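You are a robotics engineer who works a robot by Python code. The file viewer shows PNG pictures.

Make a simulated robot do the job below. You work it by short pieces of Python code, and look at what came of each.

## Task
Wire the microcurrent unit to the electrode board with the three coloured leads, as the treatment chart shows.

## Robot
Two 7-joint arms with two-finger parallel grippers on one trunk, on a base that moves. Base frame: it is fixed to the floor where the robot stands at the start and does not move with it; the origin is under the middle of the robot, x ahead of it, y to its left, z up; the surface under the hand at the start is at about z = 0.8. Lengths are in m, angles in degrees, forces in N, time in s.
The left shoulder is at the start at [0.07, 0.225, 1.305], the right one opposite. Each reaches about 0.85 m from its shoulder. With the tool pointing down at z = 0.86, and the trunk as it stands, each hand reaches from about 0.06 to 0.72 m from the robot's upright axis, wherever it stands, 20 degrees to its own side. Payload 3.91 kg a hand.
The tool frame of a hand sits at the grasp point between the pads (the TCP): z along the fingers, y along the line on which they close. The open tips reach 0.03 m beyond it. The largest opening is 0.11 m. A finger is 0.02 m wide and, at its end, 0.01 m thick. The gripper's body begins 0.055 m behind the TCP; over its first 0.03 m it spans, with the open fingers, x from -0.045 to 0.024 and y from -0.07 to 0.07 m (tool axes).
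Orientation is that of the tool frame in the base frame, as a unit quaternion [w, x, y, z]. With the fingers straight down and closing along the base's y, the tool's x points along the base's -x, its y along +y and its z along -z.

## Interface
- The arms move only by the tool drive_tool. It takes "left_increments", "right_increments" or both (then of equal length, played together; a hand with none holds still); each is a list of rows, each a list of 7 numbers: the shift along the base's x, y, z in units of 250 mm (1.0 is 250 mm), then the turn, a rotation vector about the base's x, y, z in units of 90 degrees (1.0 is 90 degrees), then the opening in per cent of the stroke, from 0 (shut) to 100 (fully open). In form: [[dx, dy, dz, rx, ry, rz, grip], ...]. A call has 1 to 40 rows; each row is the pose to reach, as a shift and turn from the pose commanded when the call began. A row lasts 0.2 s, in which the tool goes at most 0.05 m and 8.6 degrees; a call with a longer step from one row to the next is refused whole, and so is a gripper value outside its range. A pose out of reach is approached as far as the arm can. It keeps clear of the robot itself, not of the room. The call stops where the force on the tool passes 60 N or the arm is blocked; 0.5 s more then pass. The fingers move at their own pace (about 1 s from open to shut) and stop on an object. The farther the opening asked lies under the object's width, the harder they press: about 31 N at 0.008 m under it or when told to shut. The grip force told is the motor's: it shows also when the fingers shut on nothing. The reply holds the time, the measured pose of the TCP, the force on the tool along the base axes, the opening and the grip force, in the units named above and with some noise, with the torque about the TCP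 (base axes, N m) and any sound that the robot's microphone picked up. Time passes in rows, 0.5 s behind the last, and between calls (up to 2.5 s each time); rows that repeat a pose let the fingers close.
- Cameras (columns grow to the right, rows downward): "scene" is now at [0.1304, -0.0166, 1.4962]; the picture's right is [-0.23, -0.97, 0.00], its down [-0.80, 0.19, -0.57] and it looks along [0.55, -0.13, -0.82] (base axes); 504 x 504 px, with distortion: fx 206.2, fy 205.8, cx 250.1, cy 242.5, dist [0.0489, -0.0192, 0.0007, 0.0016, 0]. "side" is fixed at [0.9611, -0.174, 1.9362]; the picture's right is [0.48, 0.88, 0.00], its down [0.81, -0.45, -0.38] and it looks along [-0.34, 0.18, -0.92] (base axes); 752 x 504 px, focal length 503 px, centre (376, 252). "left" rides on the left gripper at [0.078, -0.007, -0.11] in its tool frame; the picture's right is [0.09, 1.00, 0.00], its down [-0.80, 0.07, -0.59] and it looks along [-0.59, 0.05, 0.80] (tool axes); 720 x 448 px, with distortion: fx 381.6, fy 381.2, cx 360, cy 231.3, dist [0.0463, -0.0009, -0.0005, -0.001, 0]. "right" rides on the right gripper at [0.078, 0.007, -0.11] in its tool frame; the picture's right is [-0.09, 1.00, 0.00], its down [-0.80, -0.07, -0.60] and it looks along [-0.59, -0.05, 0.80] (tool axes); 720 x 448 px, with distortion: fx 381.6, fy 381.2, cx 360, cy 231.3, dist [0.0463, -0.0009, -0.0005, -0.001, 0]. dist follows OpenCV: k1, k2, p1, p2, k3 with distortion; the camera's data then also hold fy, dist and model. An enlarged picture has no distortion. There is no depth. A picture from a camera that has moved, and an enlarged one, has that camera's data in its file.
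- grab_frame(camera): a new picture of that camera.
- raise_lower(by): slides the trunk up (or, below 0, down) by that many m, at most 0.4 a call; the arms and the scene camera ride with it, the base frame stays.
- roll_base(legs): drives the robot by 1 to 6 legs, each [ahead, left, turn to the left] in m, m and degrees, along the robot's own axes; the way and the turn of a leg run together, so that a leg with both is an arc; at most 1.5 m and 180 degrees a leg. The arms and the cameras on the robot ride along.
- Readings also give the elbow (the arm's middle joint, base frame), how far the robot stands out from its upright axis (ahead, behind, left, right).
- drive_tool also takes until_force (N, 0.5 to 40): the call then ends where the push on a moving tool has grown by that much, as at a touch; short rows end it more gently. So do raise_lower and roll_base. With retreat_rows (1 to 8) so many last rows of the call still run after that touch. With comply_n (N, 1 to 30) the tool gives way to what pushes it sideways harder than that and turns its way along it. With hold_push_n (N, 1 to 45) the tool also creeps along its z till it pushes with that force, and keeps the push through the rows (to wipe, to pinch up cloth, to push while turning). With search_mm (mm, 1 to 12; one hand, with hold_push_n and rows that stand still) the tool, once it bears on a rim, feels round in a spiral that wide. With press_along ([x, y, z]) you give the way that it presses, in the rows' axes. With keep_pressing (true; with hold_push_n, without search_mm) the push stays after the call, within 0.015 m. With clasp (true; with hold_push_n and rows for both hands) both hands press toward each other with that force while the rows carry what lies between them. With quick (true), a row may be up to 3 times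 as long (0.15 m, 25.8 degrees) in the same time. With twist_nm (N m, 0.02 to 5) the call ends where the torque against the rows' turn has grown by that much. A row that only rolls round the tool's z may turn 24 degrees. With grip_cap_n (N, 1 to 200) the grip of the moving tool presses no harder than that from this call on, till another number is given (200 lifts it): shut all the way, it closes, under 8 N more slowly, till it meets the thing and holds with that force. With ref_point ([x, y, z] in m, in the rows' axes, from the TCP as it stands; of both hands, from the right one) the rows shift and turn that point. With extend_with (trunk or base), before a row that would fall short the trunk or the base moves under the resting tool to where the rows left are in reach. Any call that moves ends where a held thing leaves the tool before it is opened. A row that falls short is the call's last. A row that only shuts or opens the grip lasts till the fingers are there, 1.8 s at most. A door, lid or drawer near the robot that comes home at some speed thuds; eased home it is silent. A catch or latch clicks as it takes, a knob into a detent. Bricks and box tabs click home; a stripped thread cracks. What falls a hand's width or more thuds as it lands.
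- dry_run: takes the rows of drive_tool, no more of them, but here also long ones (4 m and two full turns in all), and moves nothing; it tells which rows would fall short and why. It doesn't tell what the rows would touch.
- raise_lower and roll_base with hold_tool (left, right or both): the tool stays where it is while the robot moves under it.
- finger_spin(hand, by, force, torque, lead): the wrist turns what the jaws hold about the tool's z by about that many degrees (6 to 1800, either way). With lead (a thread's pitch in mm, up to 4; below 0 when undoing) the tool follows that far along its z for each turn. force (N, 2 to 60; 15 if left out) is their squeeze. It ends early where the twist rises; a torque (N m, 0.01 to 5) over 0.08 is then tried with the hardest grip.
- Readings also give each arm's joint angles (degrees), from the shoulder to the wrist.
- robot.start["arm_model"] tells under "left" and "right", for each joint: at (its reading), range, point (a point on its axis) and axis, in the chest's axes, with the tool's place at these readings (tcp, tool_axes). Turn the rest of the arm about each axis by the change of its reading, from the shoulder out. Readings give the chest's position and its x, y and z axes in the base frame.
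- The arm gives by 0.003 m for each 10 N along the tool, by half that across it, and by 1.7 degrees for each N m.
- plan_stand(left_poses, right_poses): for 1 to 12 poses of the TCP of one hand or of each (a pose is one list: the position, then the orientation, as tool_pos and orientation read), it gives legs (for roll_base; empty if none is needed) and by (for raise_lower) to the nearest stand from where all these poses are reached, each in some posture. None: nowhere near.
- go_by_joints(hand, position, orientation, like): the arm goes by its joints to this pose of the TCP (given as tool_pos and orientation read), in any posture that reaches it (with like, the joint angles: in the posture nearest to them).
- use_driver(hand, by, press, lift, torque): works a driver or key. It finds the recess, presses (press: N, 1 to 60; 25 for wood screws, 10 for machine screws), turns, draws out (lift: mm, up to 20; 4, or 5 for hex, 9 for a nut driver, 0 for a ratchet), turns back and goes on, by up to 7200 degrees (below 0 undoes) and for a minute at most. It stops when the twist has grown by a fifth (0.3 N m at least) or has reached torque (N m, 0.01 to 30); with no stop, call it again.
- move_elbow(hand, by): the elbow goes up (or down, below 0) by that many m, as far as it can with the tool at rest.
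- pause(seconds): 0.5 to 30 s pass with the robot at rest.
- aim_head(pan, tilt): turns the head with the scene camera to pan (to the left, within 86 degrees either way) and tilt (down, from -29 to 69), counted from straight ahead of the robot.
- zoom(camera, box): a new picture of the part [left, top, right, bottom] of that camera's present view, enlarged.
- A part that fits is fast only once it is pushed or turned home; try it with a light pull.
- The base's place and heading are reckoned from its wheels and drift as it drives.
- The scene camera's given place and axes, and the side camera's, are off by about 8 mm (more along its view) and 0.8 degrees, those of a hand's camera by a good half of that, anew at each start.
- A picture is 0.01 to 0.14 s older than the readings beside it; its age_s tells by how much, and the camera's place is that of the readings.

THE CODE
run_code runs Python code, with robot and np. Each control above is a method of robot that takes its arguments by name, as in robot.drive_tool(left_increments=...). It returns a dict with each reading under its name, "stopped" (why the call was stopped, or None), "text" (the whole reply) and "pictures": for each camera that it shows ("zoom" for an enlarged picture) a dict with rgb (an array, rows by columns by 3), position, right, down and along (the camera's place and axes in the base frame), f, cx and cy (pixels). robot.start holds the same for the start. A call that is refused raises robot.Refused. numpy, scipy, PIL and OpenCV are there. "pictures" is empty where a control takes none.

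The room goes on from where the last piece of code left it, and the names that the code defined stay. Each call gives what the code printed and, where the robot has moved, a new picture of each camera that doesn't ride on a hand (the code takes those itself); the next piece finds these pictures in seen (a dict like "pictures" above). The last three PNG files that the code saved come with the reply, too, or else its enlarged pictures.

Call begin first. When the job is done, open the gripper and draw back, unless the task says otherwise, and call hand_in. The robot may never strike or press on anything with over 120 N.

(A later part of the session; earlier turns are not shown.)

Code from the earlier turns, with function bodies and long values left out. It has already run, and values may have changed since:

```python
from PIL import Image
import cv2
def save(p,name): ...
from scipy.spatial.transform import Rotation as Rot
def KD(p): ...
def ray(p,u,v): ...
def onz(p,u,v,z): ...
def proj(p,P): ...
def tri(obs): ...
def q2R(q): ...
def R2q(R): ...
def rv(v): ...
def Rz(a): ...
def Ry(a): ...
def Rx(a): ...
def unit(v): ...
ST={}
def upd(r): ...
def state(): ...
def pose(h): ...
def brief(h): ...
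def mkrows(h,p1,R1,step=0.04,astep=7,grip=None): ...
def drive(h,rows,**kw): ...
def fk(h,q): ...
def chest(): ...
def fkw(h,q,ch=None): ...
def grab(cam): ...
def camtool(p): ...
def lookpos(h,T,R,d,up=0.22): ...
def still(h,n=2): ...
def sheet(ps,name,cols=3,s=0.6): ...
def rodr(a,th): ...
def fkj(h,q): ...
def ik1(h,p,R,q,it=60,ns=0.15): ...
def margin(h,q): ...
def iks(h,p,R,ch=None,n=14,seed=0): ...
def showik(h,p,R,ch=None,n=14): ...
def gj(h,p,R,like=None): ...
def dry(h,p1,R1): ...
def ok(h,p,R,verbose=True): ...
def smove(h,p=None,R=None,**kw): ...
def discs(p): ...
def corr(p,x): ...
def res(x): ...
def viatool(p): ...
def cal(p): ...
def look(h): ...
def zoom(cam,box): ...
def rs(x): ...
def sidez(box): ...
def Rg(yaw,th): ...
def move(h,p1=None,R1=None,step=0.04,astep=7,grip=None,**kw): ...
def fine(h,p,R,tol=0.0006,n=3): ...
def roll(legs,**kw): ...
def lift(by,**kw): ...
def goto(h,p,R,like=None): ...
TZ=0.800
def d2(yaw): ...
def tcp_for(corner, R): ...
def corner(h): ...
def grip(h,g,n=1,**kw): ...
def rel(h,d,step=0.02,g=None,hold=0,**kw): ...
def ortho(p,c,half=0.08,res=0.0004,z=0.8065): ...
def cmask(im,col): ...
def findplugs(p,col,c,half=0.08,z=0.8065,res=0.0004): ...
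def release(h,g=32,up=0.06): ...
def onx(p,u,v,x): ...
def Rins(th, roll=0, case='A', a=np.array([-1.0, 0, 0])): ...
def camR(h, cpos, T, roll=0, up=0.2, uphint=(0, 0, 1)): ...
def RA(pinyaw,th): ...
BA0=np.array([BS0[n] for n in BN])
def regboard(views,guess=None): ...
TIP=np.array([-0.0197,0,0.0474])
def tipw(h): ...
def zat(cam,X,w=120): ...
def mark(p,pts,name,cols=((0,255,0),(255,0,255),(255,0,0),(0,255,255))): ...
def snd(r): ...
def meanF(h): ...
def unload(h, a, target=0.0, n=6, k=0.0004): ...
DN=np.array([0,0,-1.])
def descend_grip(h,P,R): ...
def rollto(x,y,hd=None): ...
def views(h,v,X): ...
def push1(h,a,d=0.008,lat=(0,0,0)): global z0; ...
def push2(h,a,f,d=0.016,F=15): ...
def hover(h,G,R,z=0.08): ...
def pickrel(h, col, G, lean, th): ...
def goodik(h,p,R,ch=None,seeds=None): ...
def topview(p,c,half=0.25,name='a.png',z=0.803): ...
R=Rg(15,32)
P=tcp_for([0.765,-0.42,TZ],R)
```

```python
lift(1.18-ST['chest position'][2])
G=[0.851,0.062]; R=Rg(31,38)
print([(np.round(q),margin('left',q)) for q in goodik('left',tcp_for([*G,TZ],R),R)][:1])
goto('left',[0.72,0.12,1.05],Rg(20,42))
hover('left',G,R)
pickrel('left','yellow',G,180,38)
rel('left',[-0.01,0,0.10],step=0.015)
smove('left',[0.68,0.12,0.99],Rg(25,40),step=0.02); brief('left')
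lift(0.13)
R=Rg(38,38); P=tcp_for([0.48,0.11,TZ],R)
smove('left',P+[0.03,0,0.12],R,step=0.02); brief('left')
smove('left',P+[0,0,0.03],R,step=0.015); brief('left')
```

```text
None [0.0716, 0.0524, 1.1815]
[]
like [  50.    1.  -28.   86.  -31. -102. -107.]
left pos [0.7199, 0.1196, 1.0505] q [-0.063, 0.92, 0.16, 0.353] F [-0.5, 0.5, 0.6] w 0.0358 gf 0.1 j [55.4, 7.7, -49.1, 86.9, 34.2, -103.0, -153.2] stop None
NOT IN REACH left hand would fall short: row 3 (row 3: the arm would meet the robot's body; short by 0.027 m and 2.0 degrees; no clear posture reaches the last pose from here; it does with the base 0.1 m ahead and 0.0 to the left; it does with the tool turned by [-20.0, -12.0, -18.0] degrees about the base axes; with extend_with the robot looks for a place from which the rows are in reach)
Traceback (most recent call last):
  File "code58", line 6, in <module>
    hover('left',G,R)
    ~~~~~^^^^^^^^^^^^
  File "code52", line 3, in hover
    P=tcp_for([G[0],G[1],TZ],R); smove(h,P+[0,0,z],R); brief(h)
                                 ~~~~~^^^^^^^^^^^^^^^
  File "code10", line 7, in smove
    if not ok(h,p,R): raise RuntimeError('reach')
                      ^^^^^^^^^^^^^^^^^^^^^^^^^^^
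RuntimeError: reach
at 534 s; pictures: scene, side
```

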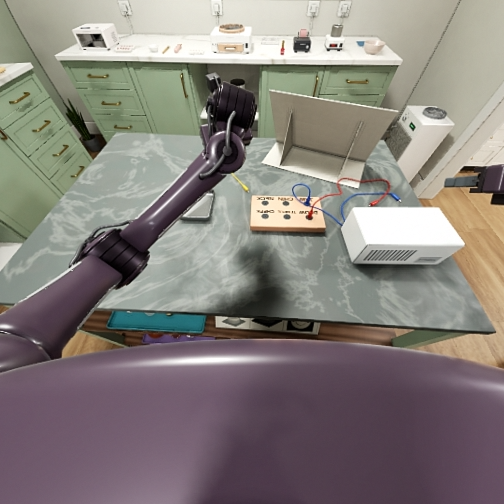

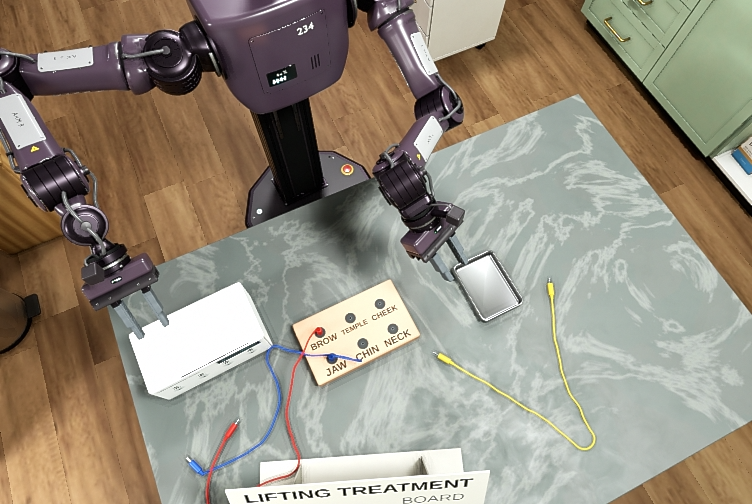

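```python
goto('left',[0.58,0.42,1.05],Rg(0,45),like=[90,70,-85,110,-55,-25,-60])
G=[0.851,0.062]; R=Rg(31,38)
print([(np.round(q),margin('right',q)) for q in goodik('right',tcp_for([*G,TZ],R),R)][:1])
smove('right',[0.60,-0.25,1.12],Rg(10,48)); 
goto('right',[0.70,-0.08,1.12],Rg(25,45))
print(ok('right',tcp_for([*G,TZ+0.12],R),R),ok('right',tcp_for([*G,TZ],R),R))
hover('right',G,R,0.12)
save(look('right'),'a.png')
```

```text
like [ 90  70 -85 110 -55 -25 -60]
left pos [0.5807, 0.421, 1.0493] q [-0.001, 0.925, 0.001, 0.381] F [0.0, 0.0, 0.8] w 0.0358 gf 0.1 j [81.3, 89.9, -67.6, 123.2, -63.2, -16.6, -60.6] stop None
[(array([  76.,  -14., -143.,    8.,  -19.,   29.,  -54.]), 4.4576160295403895)]
like [108.  46. -90.  97. -61.  -7. -63.]
right pos [0.7006, -0.0793, 1.1196] q [-0.081, 0.902, 0.199, 0.373] F [-0.6, 0.4, 0.1] w 0.0357 gf 0.1 j [106.8, 46.5, -87.7, 97.7, -62.6, -7.5, -62.8] stop None
True True
right pos [0.842, 0.0561, 0.9512] q [-0.089, 0.911, 0.254, 0.313] F [0.5, 0.3, 0.0] w 0.0357 gf 0.0 j [90.8, 0.4, -99.7, 31.7, -46.9, 6.6, -84.2] stop None
at 544 s; pictures: scene, side, a.png
```

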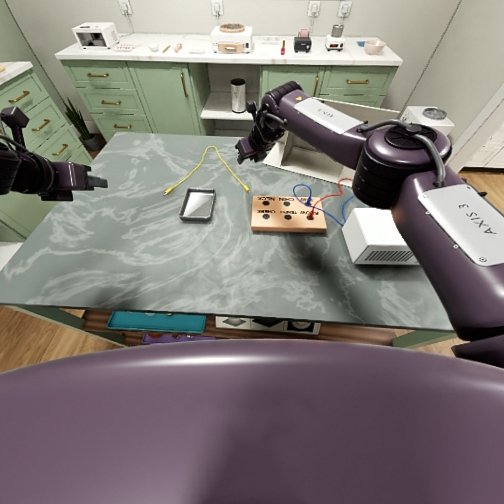

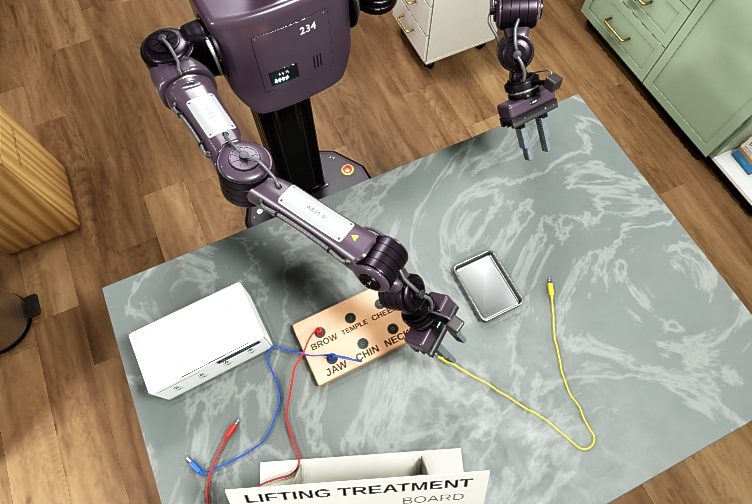

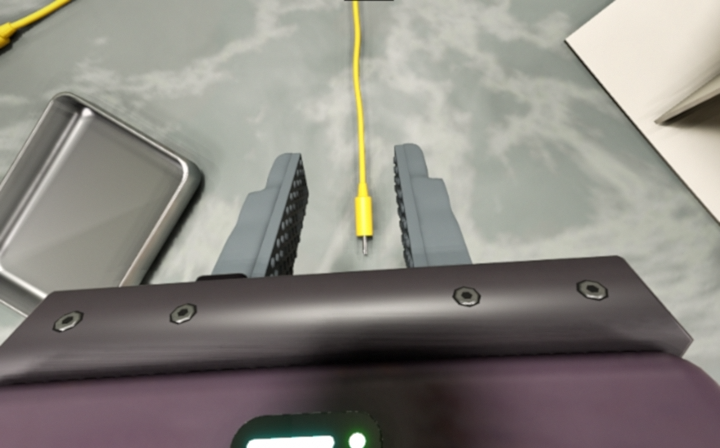

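```python
lift(-0.025,hold_tool='right')
pickrel('right','yellow',G,180,37)
rel('right',[-0.01,0,0.11],step=0.015)
smove('right',[0.68,0.10,0.98],Rg(33,37),step=0.02); brief('right')
lift(0.13)
R=Rg(40,37); P=tcp_for([0.48,0.11,TZ],R)
smove('right',P+[0.03,0,0.12],R,step=0.02); brief('right')
smove('right',P+[0,0,0.03],R,step=0.015); brief('right')
```

```text
None [0.0739, 0.0555, 1.1567]
{'c': array([0.8486, 0.0627, 0.8065]), 'front': array([0.8347, 0.0548, 0.8065]), 'yaw': -150.45717104736343, 'L': 0.03309558569633386, 'W': 0.013097735950844819}
touch True [0.848  0.0638 0.8001]
grip 0.0104 30.8
right pos [0.682, 0.1007, 0.9771] q [-0.092, 0.909, 0.266, 0.308] F [0.3, 0.0, -0.7] w 0.0104 gf 31.0 j [98.5, 19.2, -94.2, 86.3, -57.8, -13.2, -57.2] stop None
None [0.0733, 0.0563, 1.2837]
right pos [0.5053, 0.1017, 0.9513] q [-0.107, 0.891, 0.325, 0.297] F [0.0, -0.2, -0.1] w 0.0104 gf 31.0 j [83.5, 26.2, -107.5, 114.6, -42.4, -38.4, -57.1] stop None
right pos [0.4683, 0.1021, 0.8619] q [-0.112, 0.891, 0.326, 0.297] F [0.4, -0.4, 0.3] w 0.0104 gf 31.0 j [74.6, 23.4, -119.0, 109.4, -21.9, -44.8, -69.8] stop None
at 567 s; pictures: scene, side, a.png
```

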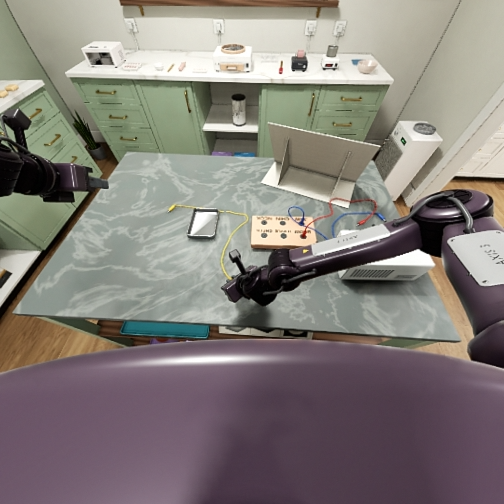

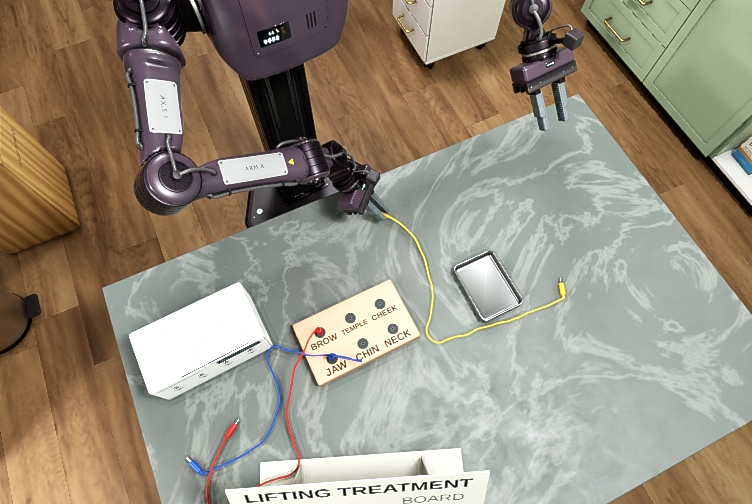

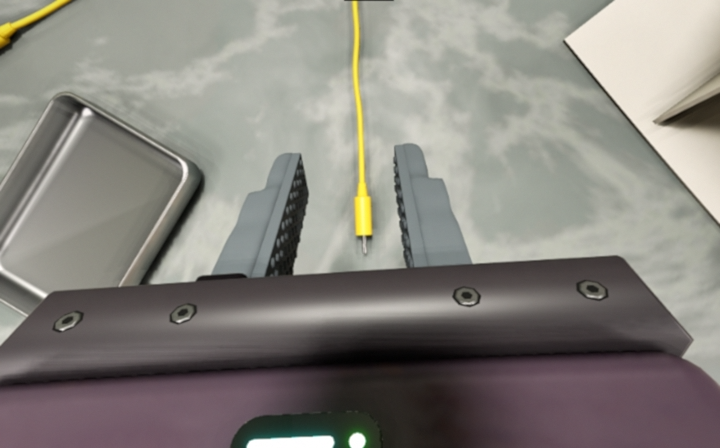

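```python
smove('right',P+[0,0,0.006],R,step=0.004,until_force=5)
release('right',up=0.15)
smove('right',[0.52,-0.10,1.10],Rg(25,40)); smove('right',[0.55,-0.35,1.13],Rg(15,45)); brief('right')
goto('left',[0.50,0.20,1.05],Rg(20,25))
R=Rg(38,25); hover('left',[0.485,0.11],R,0.12)
p1=look('left'); save(p1,'a.png'); pls=findplugs(p1,'yellow',[0.48,0.11]); print(pls)
```

```text
down True [0.4807 0.1105 0.7992]
right pos [0.55, -0.3481, 1.1292] q [-0.051, 0.916, 0.121, 0.379] F [0.7, 0.2, 0.2] w 0.0353 gf 0.1 j [95.3, 102.8, -87.3, 121.2, -52.3, 0.1, -85.6] stop None
like [ 121.   31. -121.  128.  -73.  -10.   22.]
left pos [0.4998, 0.2008, 1.0495] q [-0.039, 0.962, 0.169, 0.212] F [-0.2, -0.2, -0.6] w 0.0358 gf 0.0 j [122.8, 30.3, -122.1, 128.5, -71.6, -9.6, 22.9] stop None
left pos [0.4792, 0.1069, 0.9554] q [-0.071, 0.923, 0.318, 0.206] F [0.2, 0.5, -0.6] w 0.0358 gf 0.1 j [107.6, 0.5, -123.5, 110.7, -73.7, -9.2, 55.4] stop None
[{'c': array([0.4796, 0.1119, 0.8065]), 'front': array([0.4665, 0.1028, 0.8065]), 'yaw': -145.27673426876504, 'L': 0.032862919229934964, 'W': 0.012606407084529491}]
at 584 s; pictures: scene, side, a.png
```

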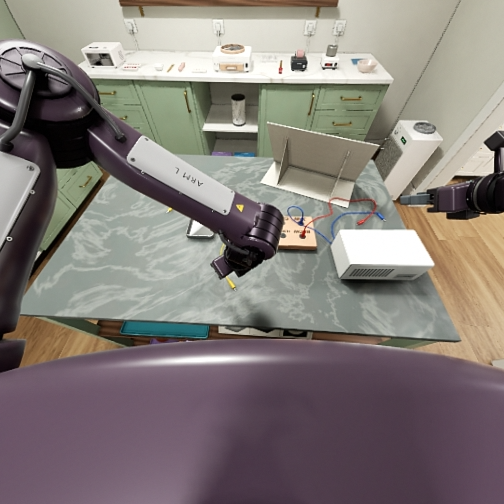

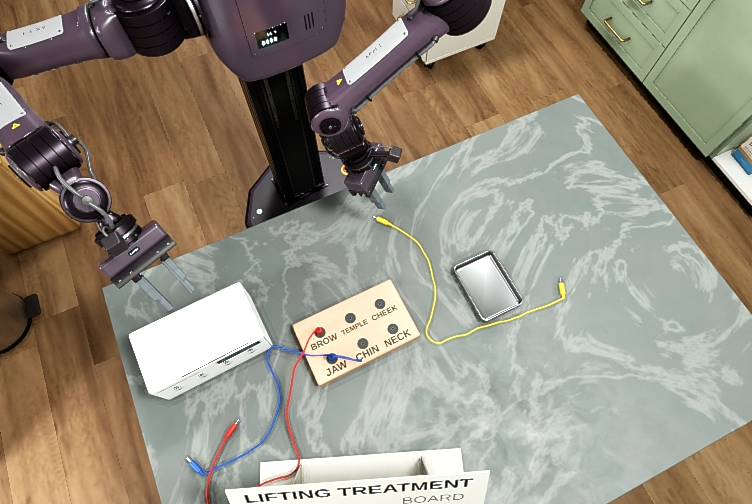

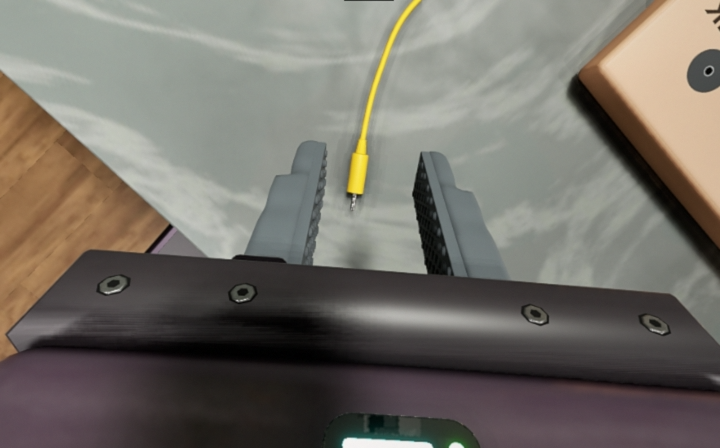

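```python
pl=pls[0]; yaw=pl['yaw']; SH=pl['front']-0.0007*d2(yaw)
R=RA(yaw,40); Cn=SH-0.0205*d2(yaw); P=tcp_for([Cn[0],Cn[1],TZ],R); print(P)
smove('left',P+[0,0,0.13],R,astep=6); brief('left')
smove('left',P+[0,0,0.035],R,step=0.005,until_force=5); brief('left')
p2=look('left'); mark(p2,[SH+0.014*d2(yaw),SH,SH-0.028*d2(yaw)],'a.png')
```

```text
[0.4935 0.1215 0.8294]
left pos [0.4998, 0.1217, 0.9557] q [0.103, 0.896, 0.28, -0.328] F [0.1, -0.7, -0.2] w 0.0358 gf 0.1 j [96.6, 23.8, -122.3, 82.6, -56.7, 49.5, 6.5] stop None
left pos [0.4921, 0.1209, 0.8646] q [0.103, 0.897, 0.281, -0.327] F [-0.1, 0.6, 0.1] w 0.0358 gf 0.1 j [86.5, 18.7, -127.2, 73.4, -49.1, 46.8, 4.3] stop None
a.png [[372.0, 120.8], [375.0, 105.4], [382.5, 65.8]]
at 592 s; pictures: scene, side, a.png
```

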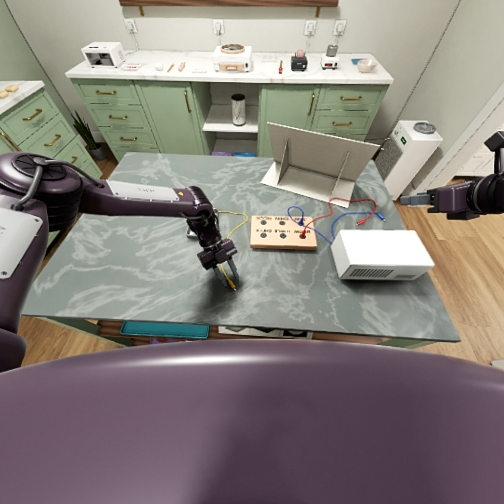

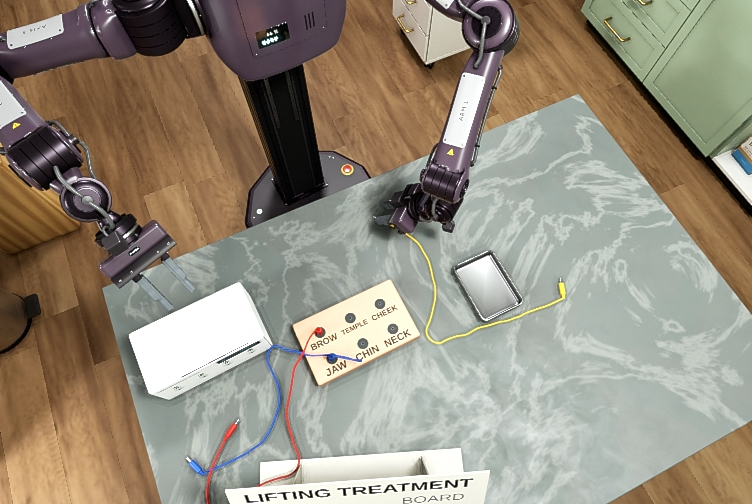

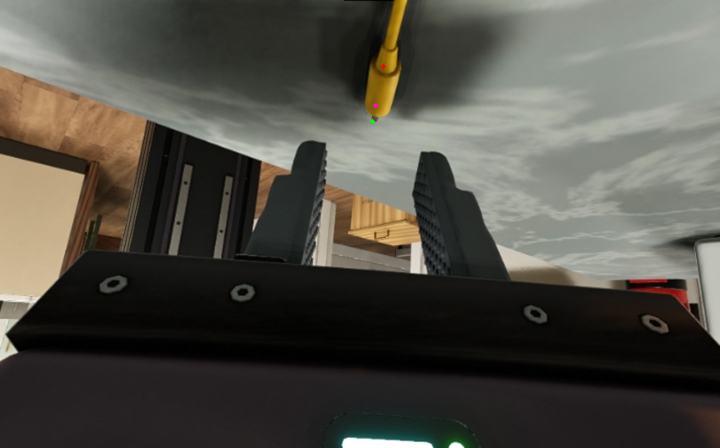

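```python
descend_grip('left',P,R)
rel('left',[0,0,0.16],step=0.015)
Ra=pose('left')[1]; Rb=Rg(-15,50)
Rm=rv(0.5*Rot.from_matrix(Rb@Ra.T).as_rotvec())@Ra
smove('left',[0.52,0.10,1.02],Rm,step=0.025,astep=6)
J=BA0[2]+[0.002,0,0]
smove('left',J+[-0.06,0.0,0.12]-Rb@TIP,Rb,step=0.025,astep=6)
p1=look('left'); save(p1,'b.png'); brief('left')
BA=regboard([p1]); J=BA[2]; print(J)
smove('left',J+[0,0,0.05]-Rb@TIP,Rb,step=0.015); brief('left')
p,R=camR('right',np.array([0.58,-0.33,1.10]),J+[0,0,0.015]); print(p)
smove('right',p+[-0.02,-0.08,0.08],R); smove('right',p,R,step=0.02); brief('right')
smove('left',J+[0,0,0.007]-Rb@TIP,Rb,step=0.005,until_force=4); brief('left')
za,zl=views('left','right',J+[0,0,0.015])
```

```text
touch True [0.4842 0.114  0.8003]
grip 0.0107 31.0
left pos [0.5886, 0.0007, 0.9964] q [0.053, 0.899, -0.119, 0.418] F [0.6, -0.2, -0.1] w 0.0107 gf 31.4 j [110.7, 0.0, -129.4, 105.6, -44.6, -39.5, -3.7] stop None
board 2 [ 0.001  -0.0008 -0.0001 -0.2018] rms 0.0716404074892724
[ 0.6726 -0.0052  0.8318]
left pos [0.6513, 0.0014, 0.9292] q [0.053, 0.899, -0.12, 0.417] F [-0.6, -0.2, -0.3] w 0.0107 gf 30.7 j [94.4, 4.2, -128.7, 88.2, -30.8, -40.6, -27.8] stop None
[ 0.6051 -0.242   1.0008]
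right pos [0.6037, -0.238, 1.0019] q [-0.36, 0.597, 0.491, 0.521] F [0.5, 0.1, -1.2] w 0.0353 gf 0.1 j [68.0, 70.3, -103.2, 78.7, 7.8, 62.2, -119.7] stop None
left pos [0.6482, 0.0009, 0.8854] q [0.056, 0.898, -0.117, 0.421] F [-0.7, 0.5, 0.7] w 0.0107 gf 31.0 j [86.2, 5.0, -128.1, 83.4, -24.3, -43.8, -36.1] stop None
a.png [[366.0, 292.8], [357.0, 259.6]]
c.png [[362.2, 226.4], [373.6, 214.6]]
at 614 s; pictures: scene, side, b.png, a.png, c.png
```

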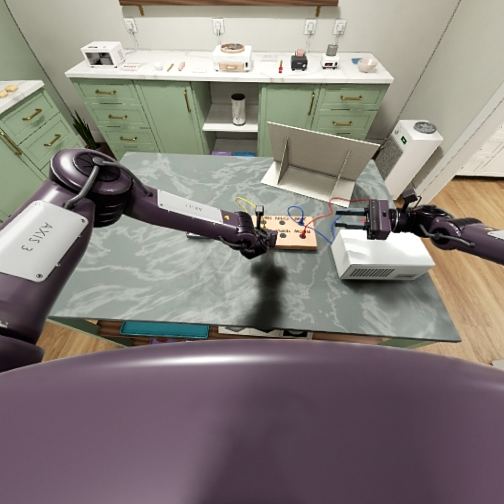

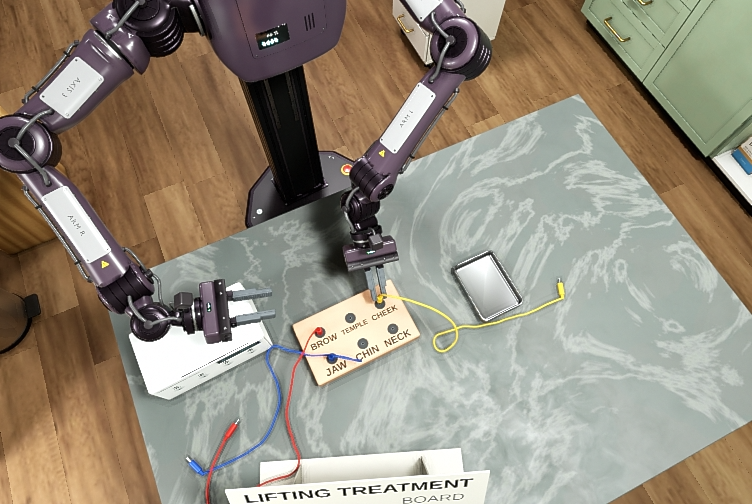

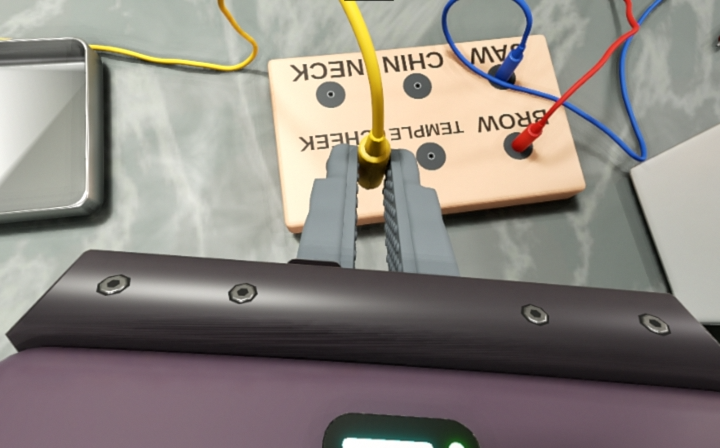

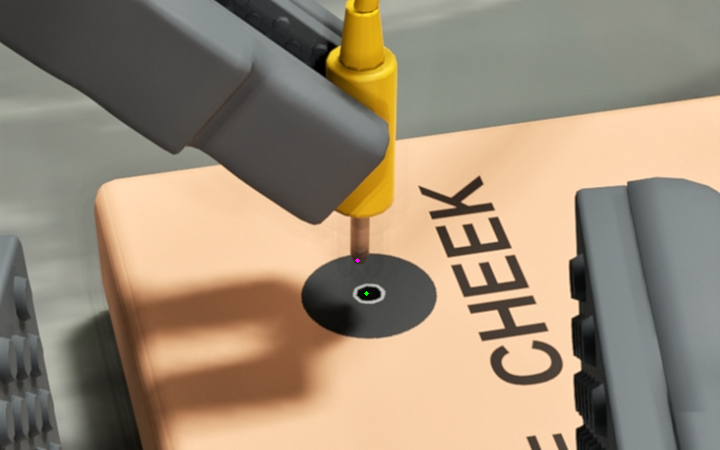

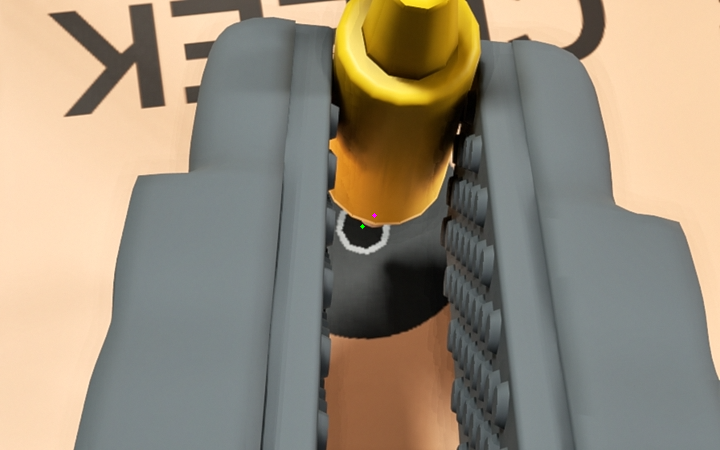

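```python
Xs,e=tri([(za,369,293.5),(zl,363,229)]); Xt,e2=tri([(za,360,259),(zl,375,216)]); d=Xs-Xt; print(Xs,e,Xt,e2,'d',d)
rel('left',[d[0],d[1],d[2]+0.003],hold=2)
za,zl=views('left','right',J+[0,0,0.015])
```

```text
[ 0.6728 -0.0053  0.8315] [0.0004, 0.0004] [ 0.6711 -0.0056  0.84  ] [0.0003, 0.0003] d [ 0.0016  0.0003 -0.0085]
a.png [[365.3, 292.5], [370.5, 292.8]]
c.png [[360.1, 225.7], [378.1, 214.6]]
at 616 s; pictures: scene, side, a.png, c.png
```

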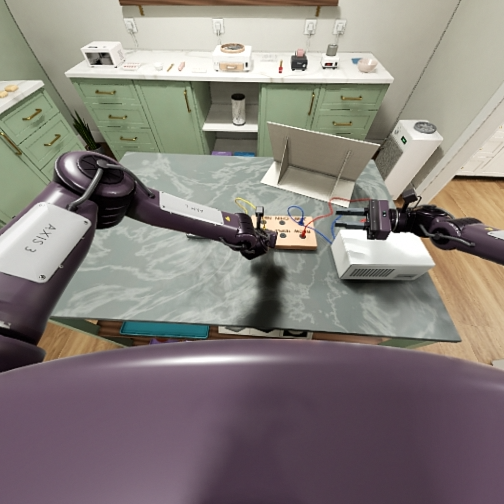

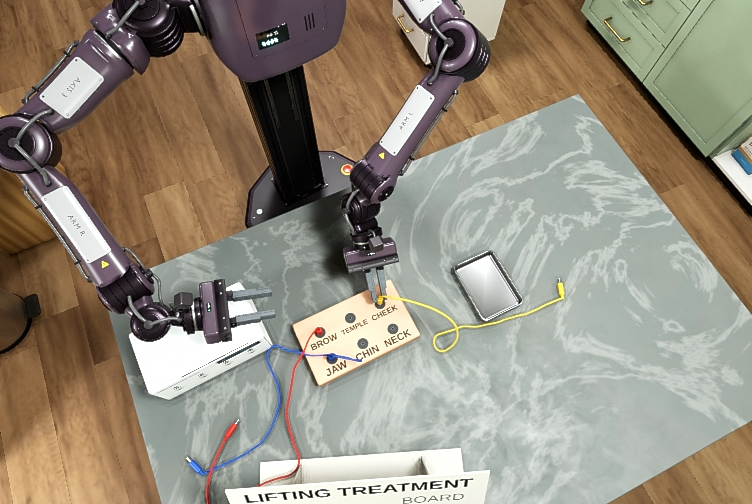

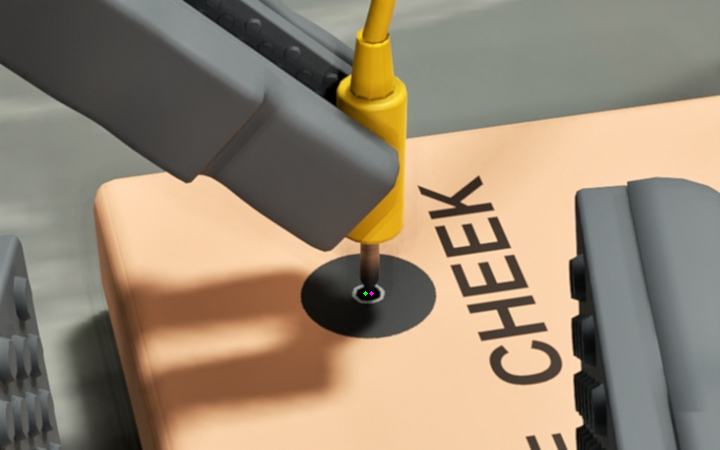

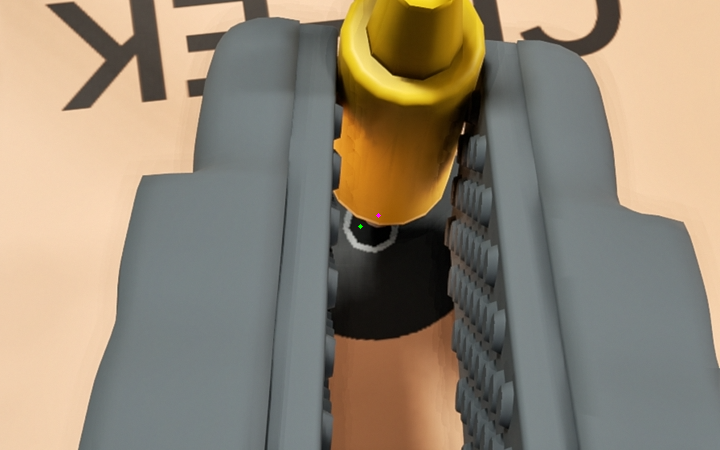

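```python
good,f=push1('left',DN,d=0.007,lat=[-0.0002,0.0003,0])
if good:
    r=push2('left',DN,f)
    if snd(r): unload('left',DN,0); unload('left',DN,-2.5); unload('left',DN,0.5)
za,zl=views('left','right',J+[0,0,0.015])
```

```text
start None [ 0.0018 -0.0004 -0.0064] [-2.01 -0.07  3.36] []
home None [ 0.0021 -0.0012 -0.0156] [-0.51  0.17 14.2 ] ['heard: snap']
push -0.03 [0.6497 0.0022 0.8633]
push -3.96 [0.6495 0.0024 0.8634]
push 1.05 [0.6494 0.0024 0.8634]
a.png [[361.5, 292.8], [359.2, 347.6]]
c.png [[361.5, 225.0], [337.7, 277.4]]
at 637 s; pictures: scene, side, a.png, c.png
```

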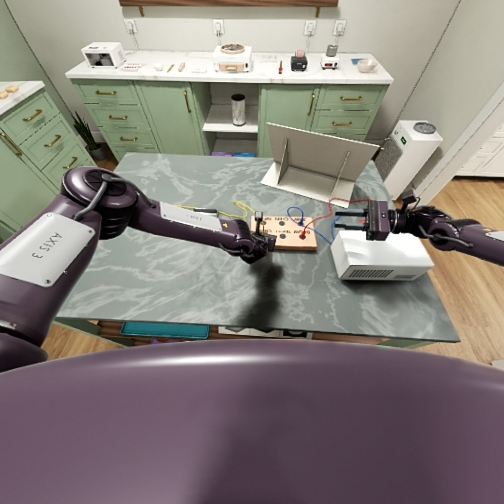

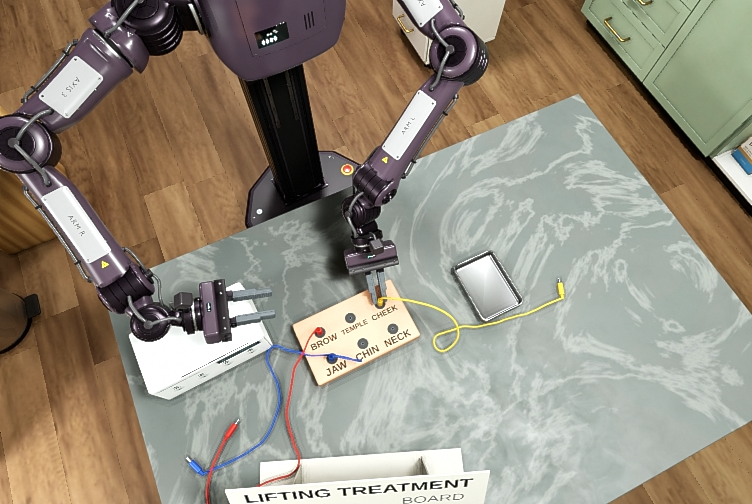

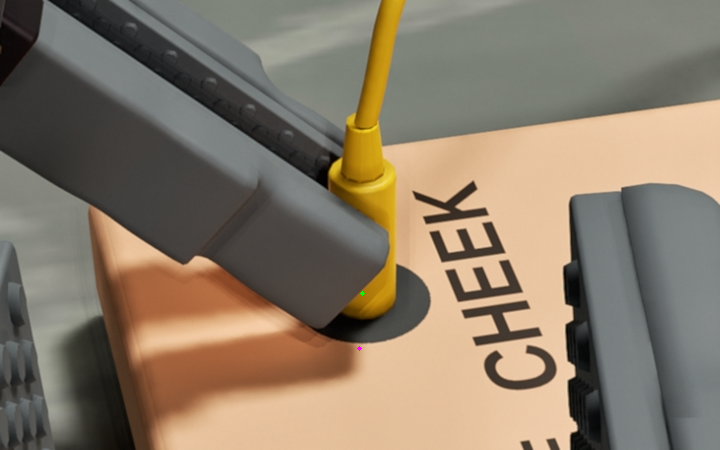

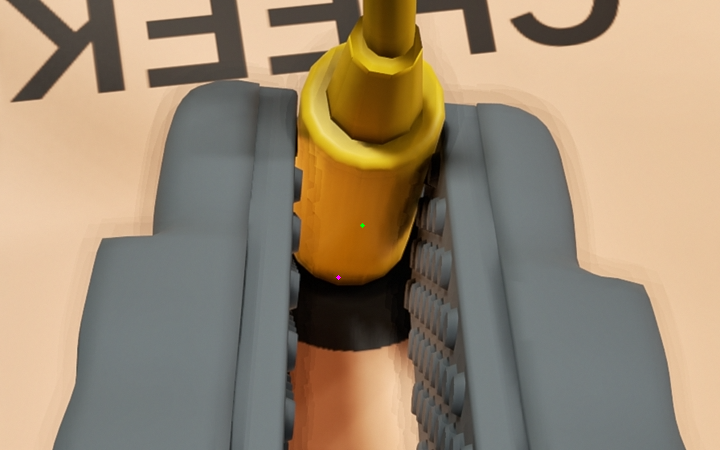

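```python
grip('left',30)
p,R=pose('left'); rel('left',-unit([R[0,2],R[1,2],-0.25])*0.07,step=0.01); rel('left',[-0.03,0.03,0.12],step=0.02); brief('left')
za=zat('right',J+[0.0,0,0.015],w=160); save(za,'a.png')
rel('right',[-0.02,-0.06,0.12]); smove('right',[0.55,-0.42,1.18],Rg(0,48)); brief('right')
z=sidez([400,220,620,367]); save(z,'b.png'); pls=findplugs(z,'yellow',[0.83,0.39],half=0.1); print(pls)
G=pls[0]['c']+[0.004,0,0]
for cz in(1.17,1.22):
  R=Rg(pls[0]['yaw']+180,36); ch=(np.array([0.072,0.055,cz]),np.eye(3)); print([(np.round(q),margin('left',q)) for q in goodik('left',tcp_for([G[0],G[1],TZ],R),R,ch)][:1])
for by in(-0.35,-0.45,-0.5):
  for y in(0,-20):
    R=Rg(y,36); ch=(np.array([0.03,by,1.18]),np.eye(3)); print(by,y,[(np.round(q),margin('left',q)) for q in goodik('left',tcp_for([0.755,-0.345,TZ],R),R,ch)][:1])
```

```text
left pos [0.5567, 0.0489, 1.0043] q [0.059, 0.898, -0.118, 0.419] F [-0.8, -0.3, -0.7] w 0.0328 gf 0.0 j [88.2, 25.6, -106.9, 116.7, -53.1, -56.7, -27.9] stop None
right pos [0.552, -0.4169, 1.1786] q [0.0, 0.913, 0.002, 0.407] F [-0.1, -0.2, -0.5] w 0.0353 gf 0.1 j [95.9, 105.2, -79.0, 117.9, -58.5, -4.4, -77.7] stop None
[{'c': array([0.8375, 0.3939, 0.8065]), 'front': array([0.823 , 0.4015, 0.8065]), 'yaw': 152.32718943015408, 'L': 0.03403375642727496, 'W': 0.013491950272849194}]
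[(array([ 66.,   3.,  51.,  25.,  23., -59.,  94.]), 22.83950419523986)]
[]
-0.35 0 [(array([ 64.,   2., -66.,  43., -41., -46., -85.]), 25.085306720124862)]
-0.35 -20 [(array([ 70.,   8., -79.,  46., -43., -24., -90.]), 31.029485409624524)]
-0.45 0 [(array([ 62.,  17., -64.,  56., -44., -43., -85.]), 39.56231492706723)]
-0.45 -20 [(array([ 70.,  23., -80.,  56., -44., -19., -91.]), 40.35570314187581)]
-0.5 0 [(array([ 61.,  24., -63.,  59., -45., -40., -87.]), 38.81440997753335)]
-0.5 -20 [(array([ 70.,  29., -80.,  58., -43., -16., -93.]), 40.669749583366276)]
at 648 s; pictures: scene, side, a.png, b.png
```

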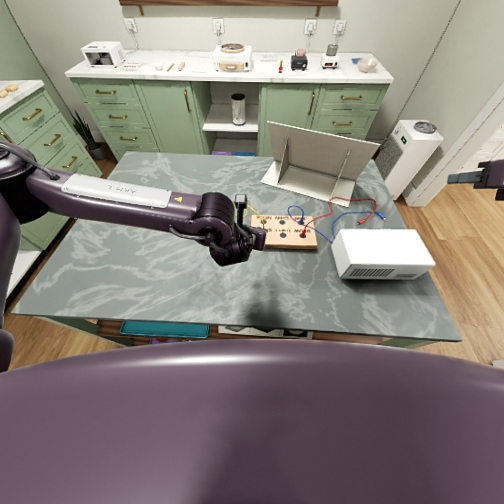

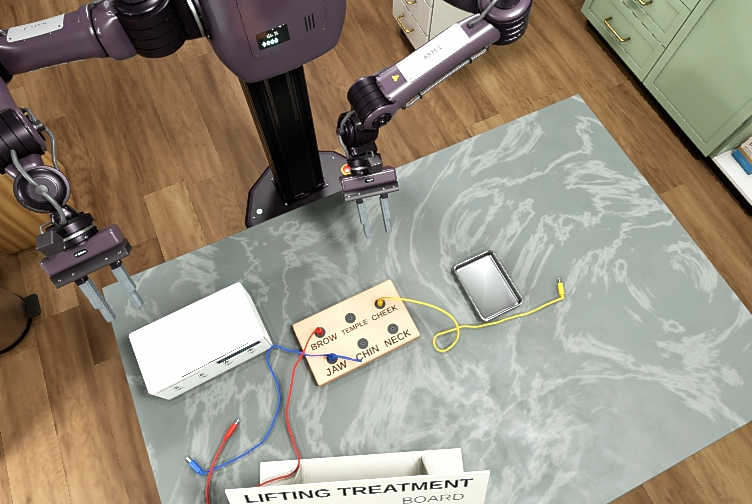

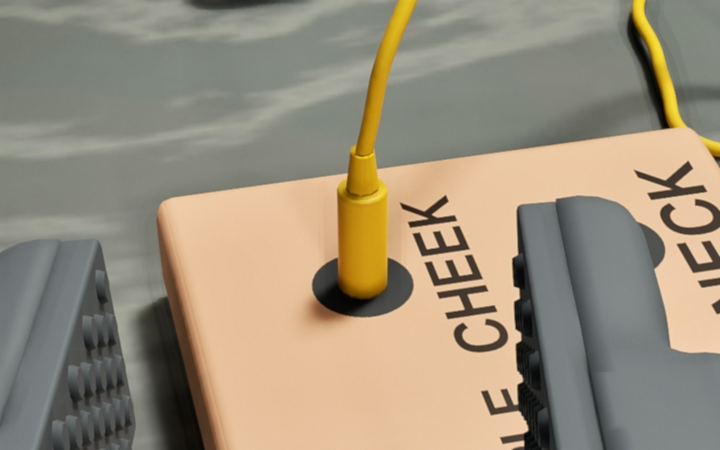

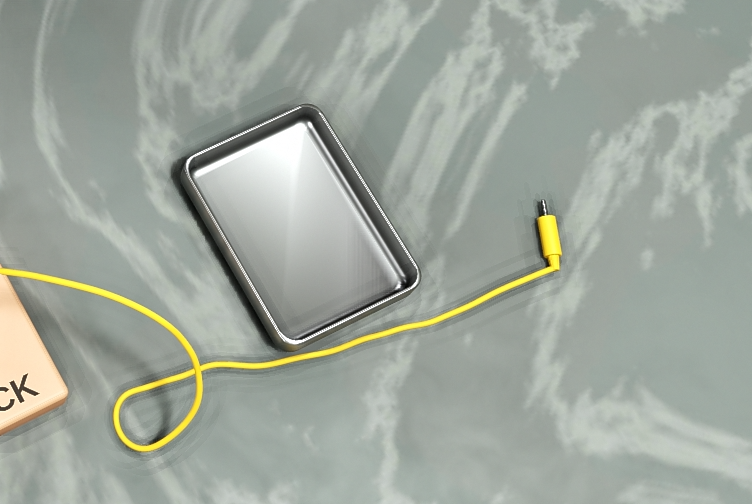

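```python
smove('left',[0.62,0.33,1.12],Rg(-10,45))
lift(1.16-ST['chest position'][2]); brief('left')
R=Rg(pls[0]['yaw']+180,40)
print(ok('left',tcp_for([G[0],G[1],TZ],R),R))
hover('left',G,R)
pickrel('left','yellow',G,180,40)
rel('left',[-0.01,0,0.10],step=0.015)
smove('left',[0.76,0.30,1.12],Rg(-15,42),step=0.02)
smove('left',[0.74,0.14,1.24],Rg(-10,45),step=0.02); brief('left'); brief('right')
```

```text
None [0.0714, 0.0529, 1.1582]
left pos [0.6168, 0.3316, 0.9938] q [0.031, 0.92, -0.079, 0.382] F [-0.6, -0.2, -0.6] w 0.0328 gf 0.1 j [111.4, 76.1, -107.8, 120.6, -51.6, -19.0, -60.8] stop None
True
left pos [0.8322, 0.3967, 0.9079] q [0.08, 0.912, -0.224, 0.333] F [0.3, 0.4, -0.6] w 0.0328 gf 0.1 j [93.0, 37.4, -112.2, 43.9, -35.0, 24.8, -94.4] stop None
{'c': array([0.8448, 0.3917, 0.8065]), 'front': array([0.8311, 0.399 , 0.8065]), 'yaw': 151.95803064302436, 'L': 0.03190480003020381, 'W': 0.012629464702389678}
touch True [0.8422 0.3948 0.7991]
grip 0.0109 30.9
left pos [0.7424, 0.1369, 1.2397] q [0.031, 0.919, -0.083, 0.383] F [-0.3, -0.4, 0.3] w 0.0109 gf 30.7 j [128.2, 20.9, -98.8, 69.7, -72.0, 2.6, -48.3] stop None
right pos [0.5505, -0.4167, 1.0539] q [0.0, 0.914, 0.001, 0.406] F [-0.1, 0.4, 0.2] w 0.0353 gf 0.1 j [95.4, 105.3, -78.6, 118.0, -58.3, -4.3, -77.6] stop None
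at 671 s; pictures: scene, side, a.png
```

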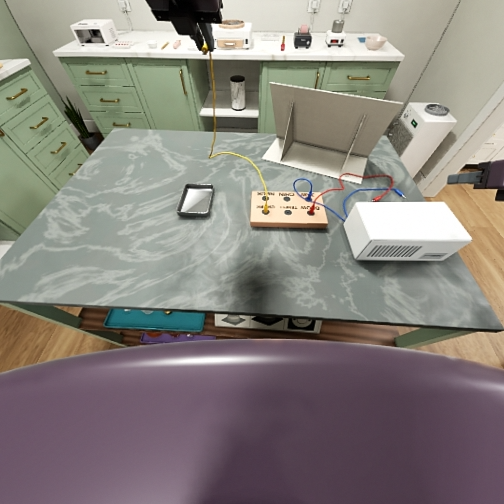

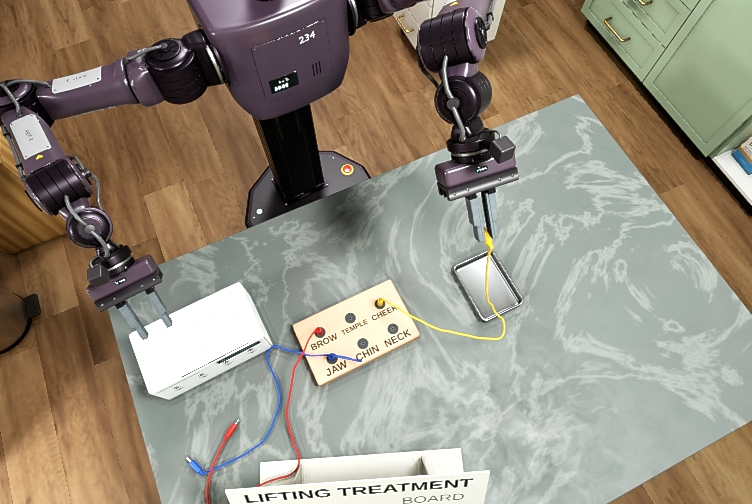

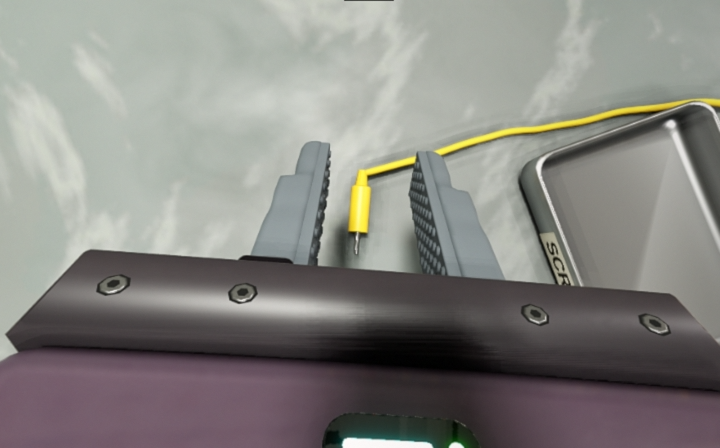

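```python
rollto(0.03,0.05); rollto(0.03,-0.2); brief('left')
rollto(0.03,-0.43); brief('left'); brief('right')
robot.aim_head(pan=-55,tilt=45); ph=grab('scene')
im=cv2.resize(np.asarray(ph['rgb']).astype(np.uint8),None,fx=2,fy=2,interpolation=cv2.INTER_CUBIC)
def floorgrid(ph,name):
    im=cv2.resize(np.asarray(ph['rgb']).astype(np.uint8),None,fx=2,fy=2,interpolation=cv2.INTER_CUBIC)
    for x in np.arange(-0.4,1.41,0.2):
        for y in np.arange(-1.8,-0.59,0.2):
            X=np.array([x,y,0]); 
            if unit(X-ph['position'])@ph['along']<0.55: continue
            u,v=(proj(ph,X)[0]*2).astype(int); cv2.circle(im,(u,v),2,(0,255,0),-1)
            if round(x*5)%2==0: cv2.putText(im,'%.1f,%.1f'%(x,y),(u+2,v-2),0,0.33,(0,255,255),1)
    Image.fromarray(im).save(name)
floorgrid(ph,'a.png')
robot.aim_head(pan=15,tilt=50)
```

```text
None [0.0305, 0.0492, 0.0] [0.701, 0.265, 0.383, 0.581]
None [0.0293, -0.2012, -0.6] [0.702, 0.265, 0.382, 0.582]
left pos [0.6985, -0.1262, 1.2408] q [0.03, 0.919, -0.084, 0.383] F [0.0, 0.5, 1.0] w 0.0109 gf 31.4 j [128.3, 20.6, -98.8, 69.5, -72.3, 2.3, -47.9] stop None
None [0.0288, -0.4376, -0.5] [0.703, 0.265, 0.381, 0.582]
left pos [0.7018, -0.3632, 1.2413] q [0.03, 0.919, -0.083, 0.383] F [-0.5, -0.2, -0.2] w 0.0109 gf 31.5 j [128.4, 20.4, -98.8, 69.4, -72.4, 2.3, -47.9] stop None
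right pos [0.5043, -0.9163, 1.0517] q [0.001, 0.914, -0.003, 0.406] F [0.0, -0.1, -0.1] w 0.0353 gf 0.1 j [95.3, 105.4, -78.7, 117.9, -58.2, -4.2, -77.7] stop None
at 682 s; pictures: scene, side, a.png
```

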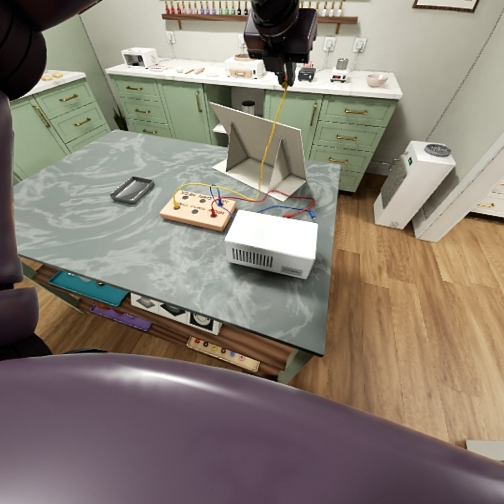

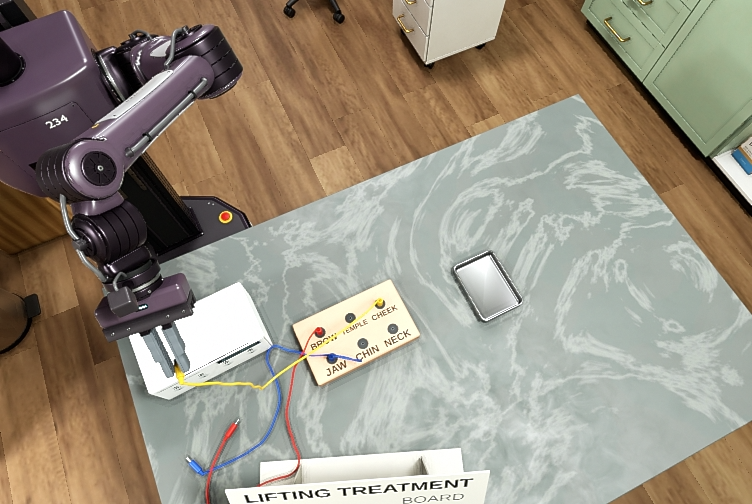

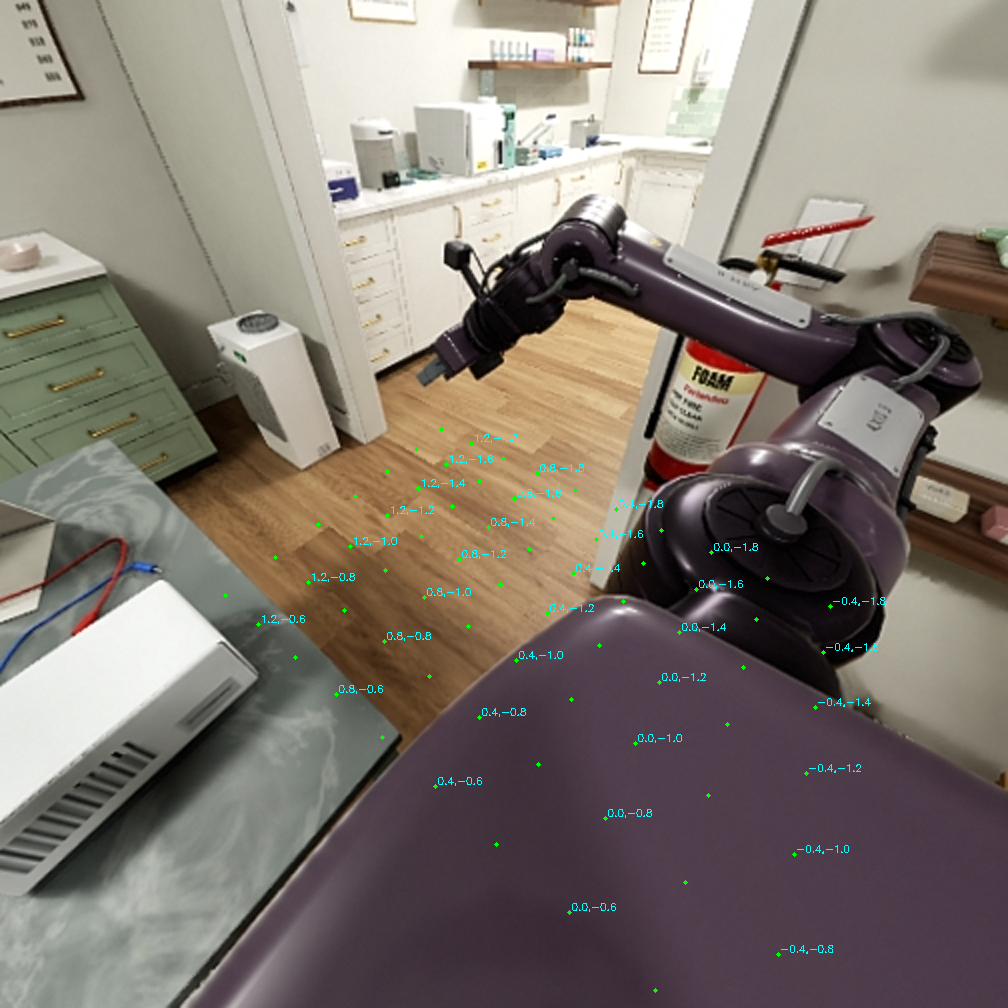

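```python
R=Rg(0,26); P=tcp_for([0.755,-0.352,TZ],R)
print(ok('left',P+[0,0,0.15],R),ok('left',P,R))
smove('left',P+[0,0,0.16],R,step=0.015); brief('left')
save(look('left'),'a.png')
```

```text
True True
left pos [0.7489, -0.3509, 0.9904] q [-0.001, 0.974, -0.001, 0.228] F [-0.9, -0.1, -0.8] w 0.0109 gf 31.5 j [104.8, 9.6, -106.9, 50.3, -68.2, 2.7, -46.8] stop None
at 687 s; pictures: scene, side, a.png
```

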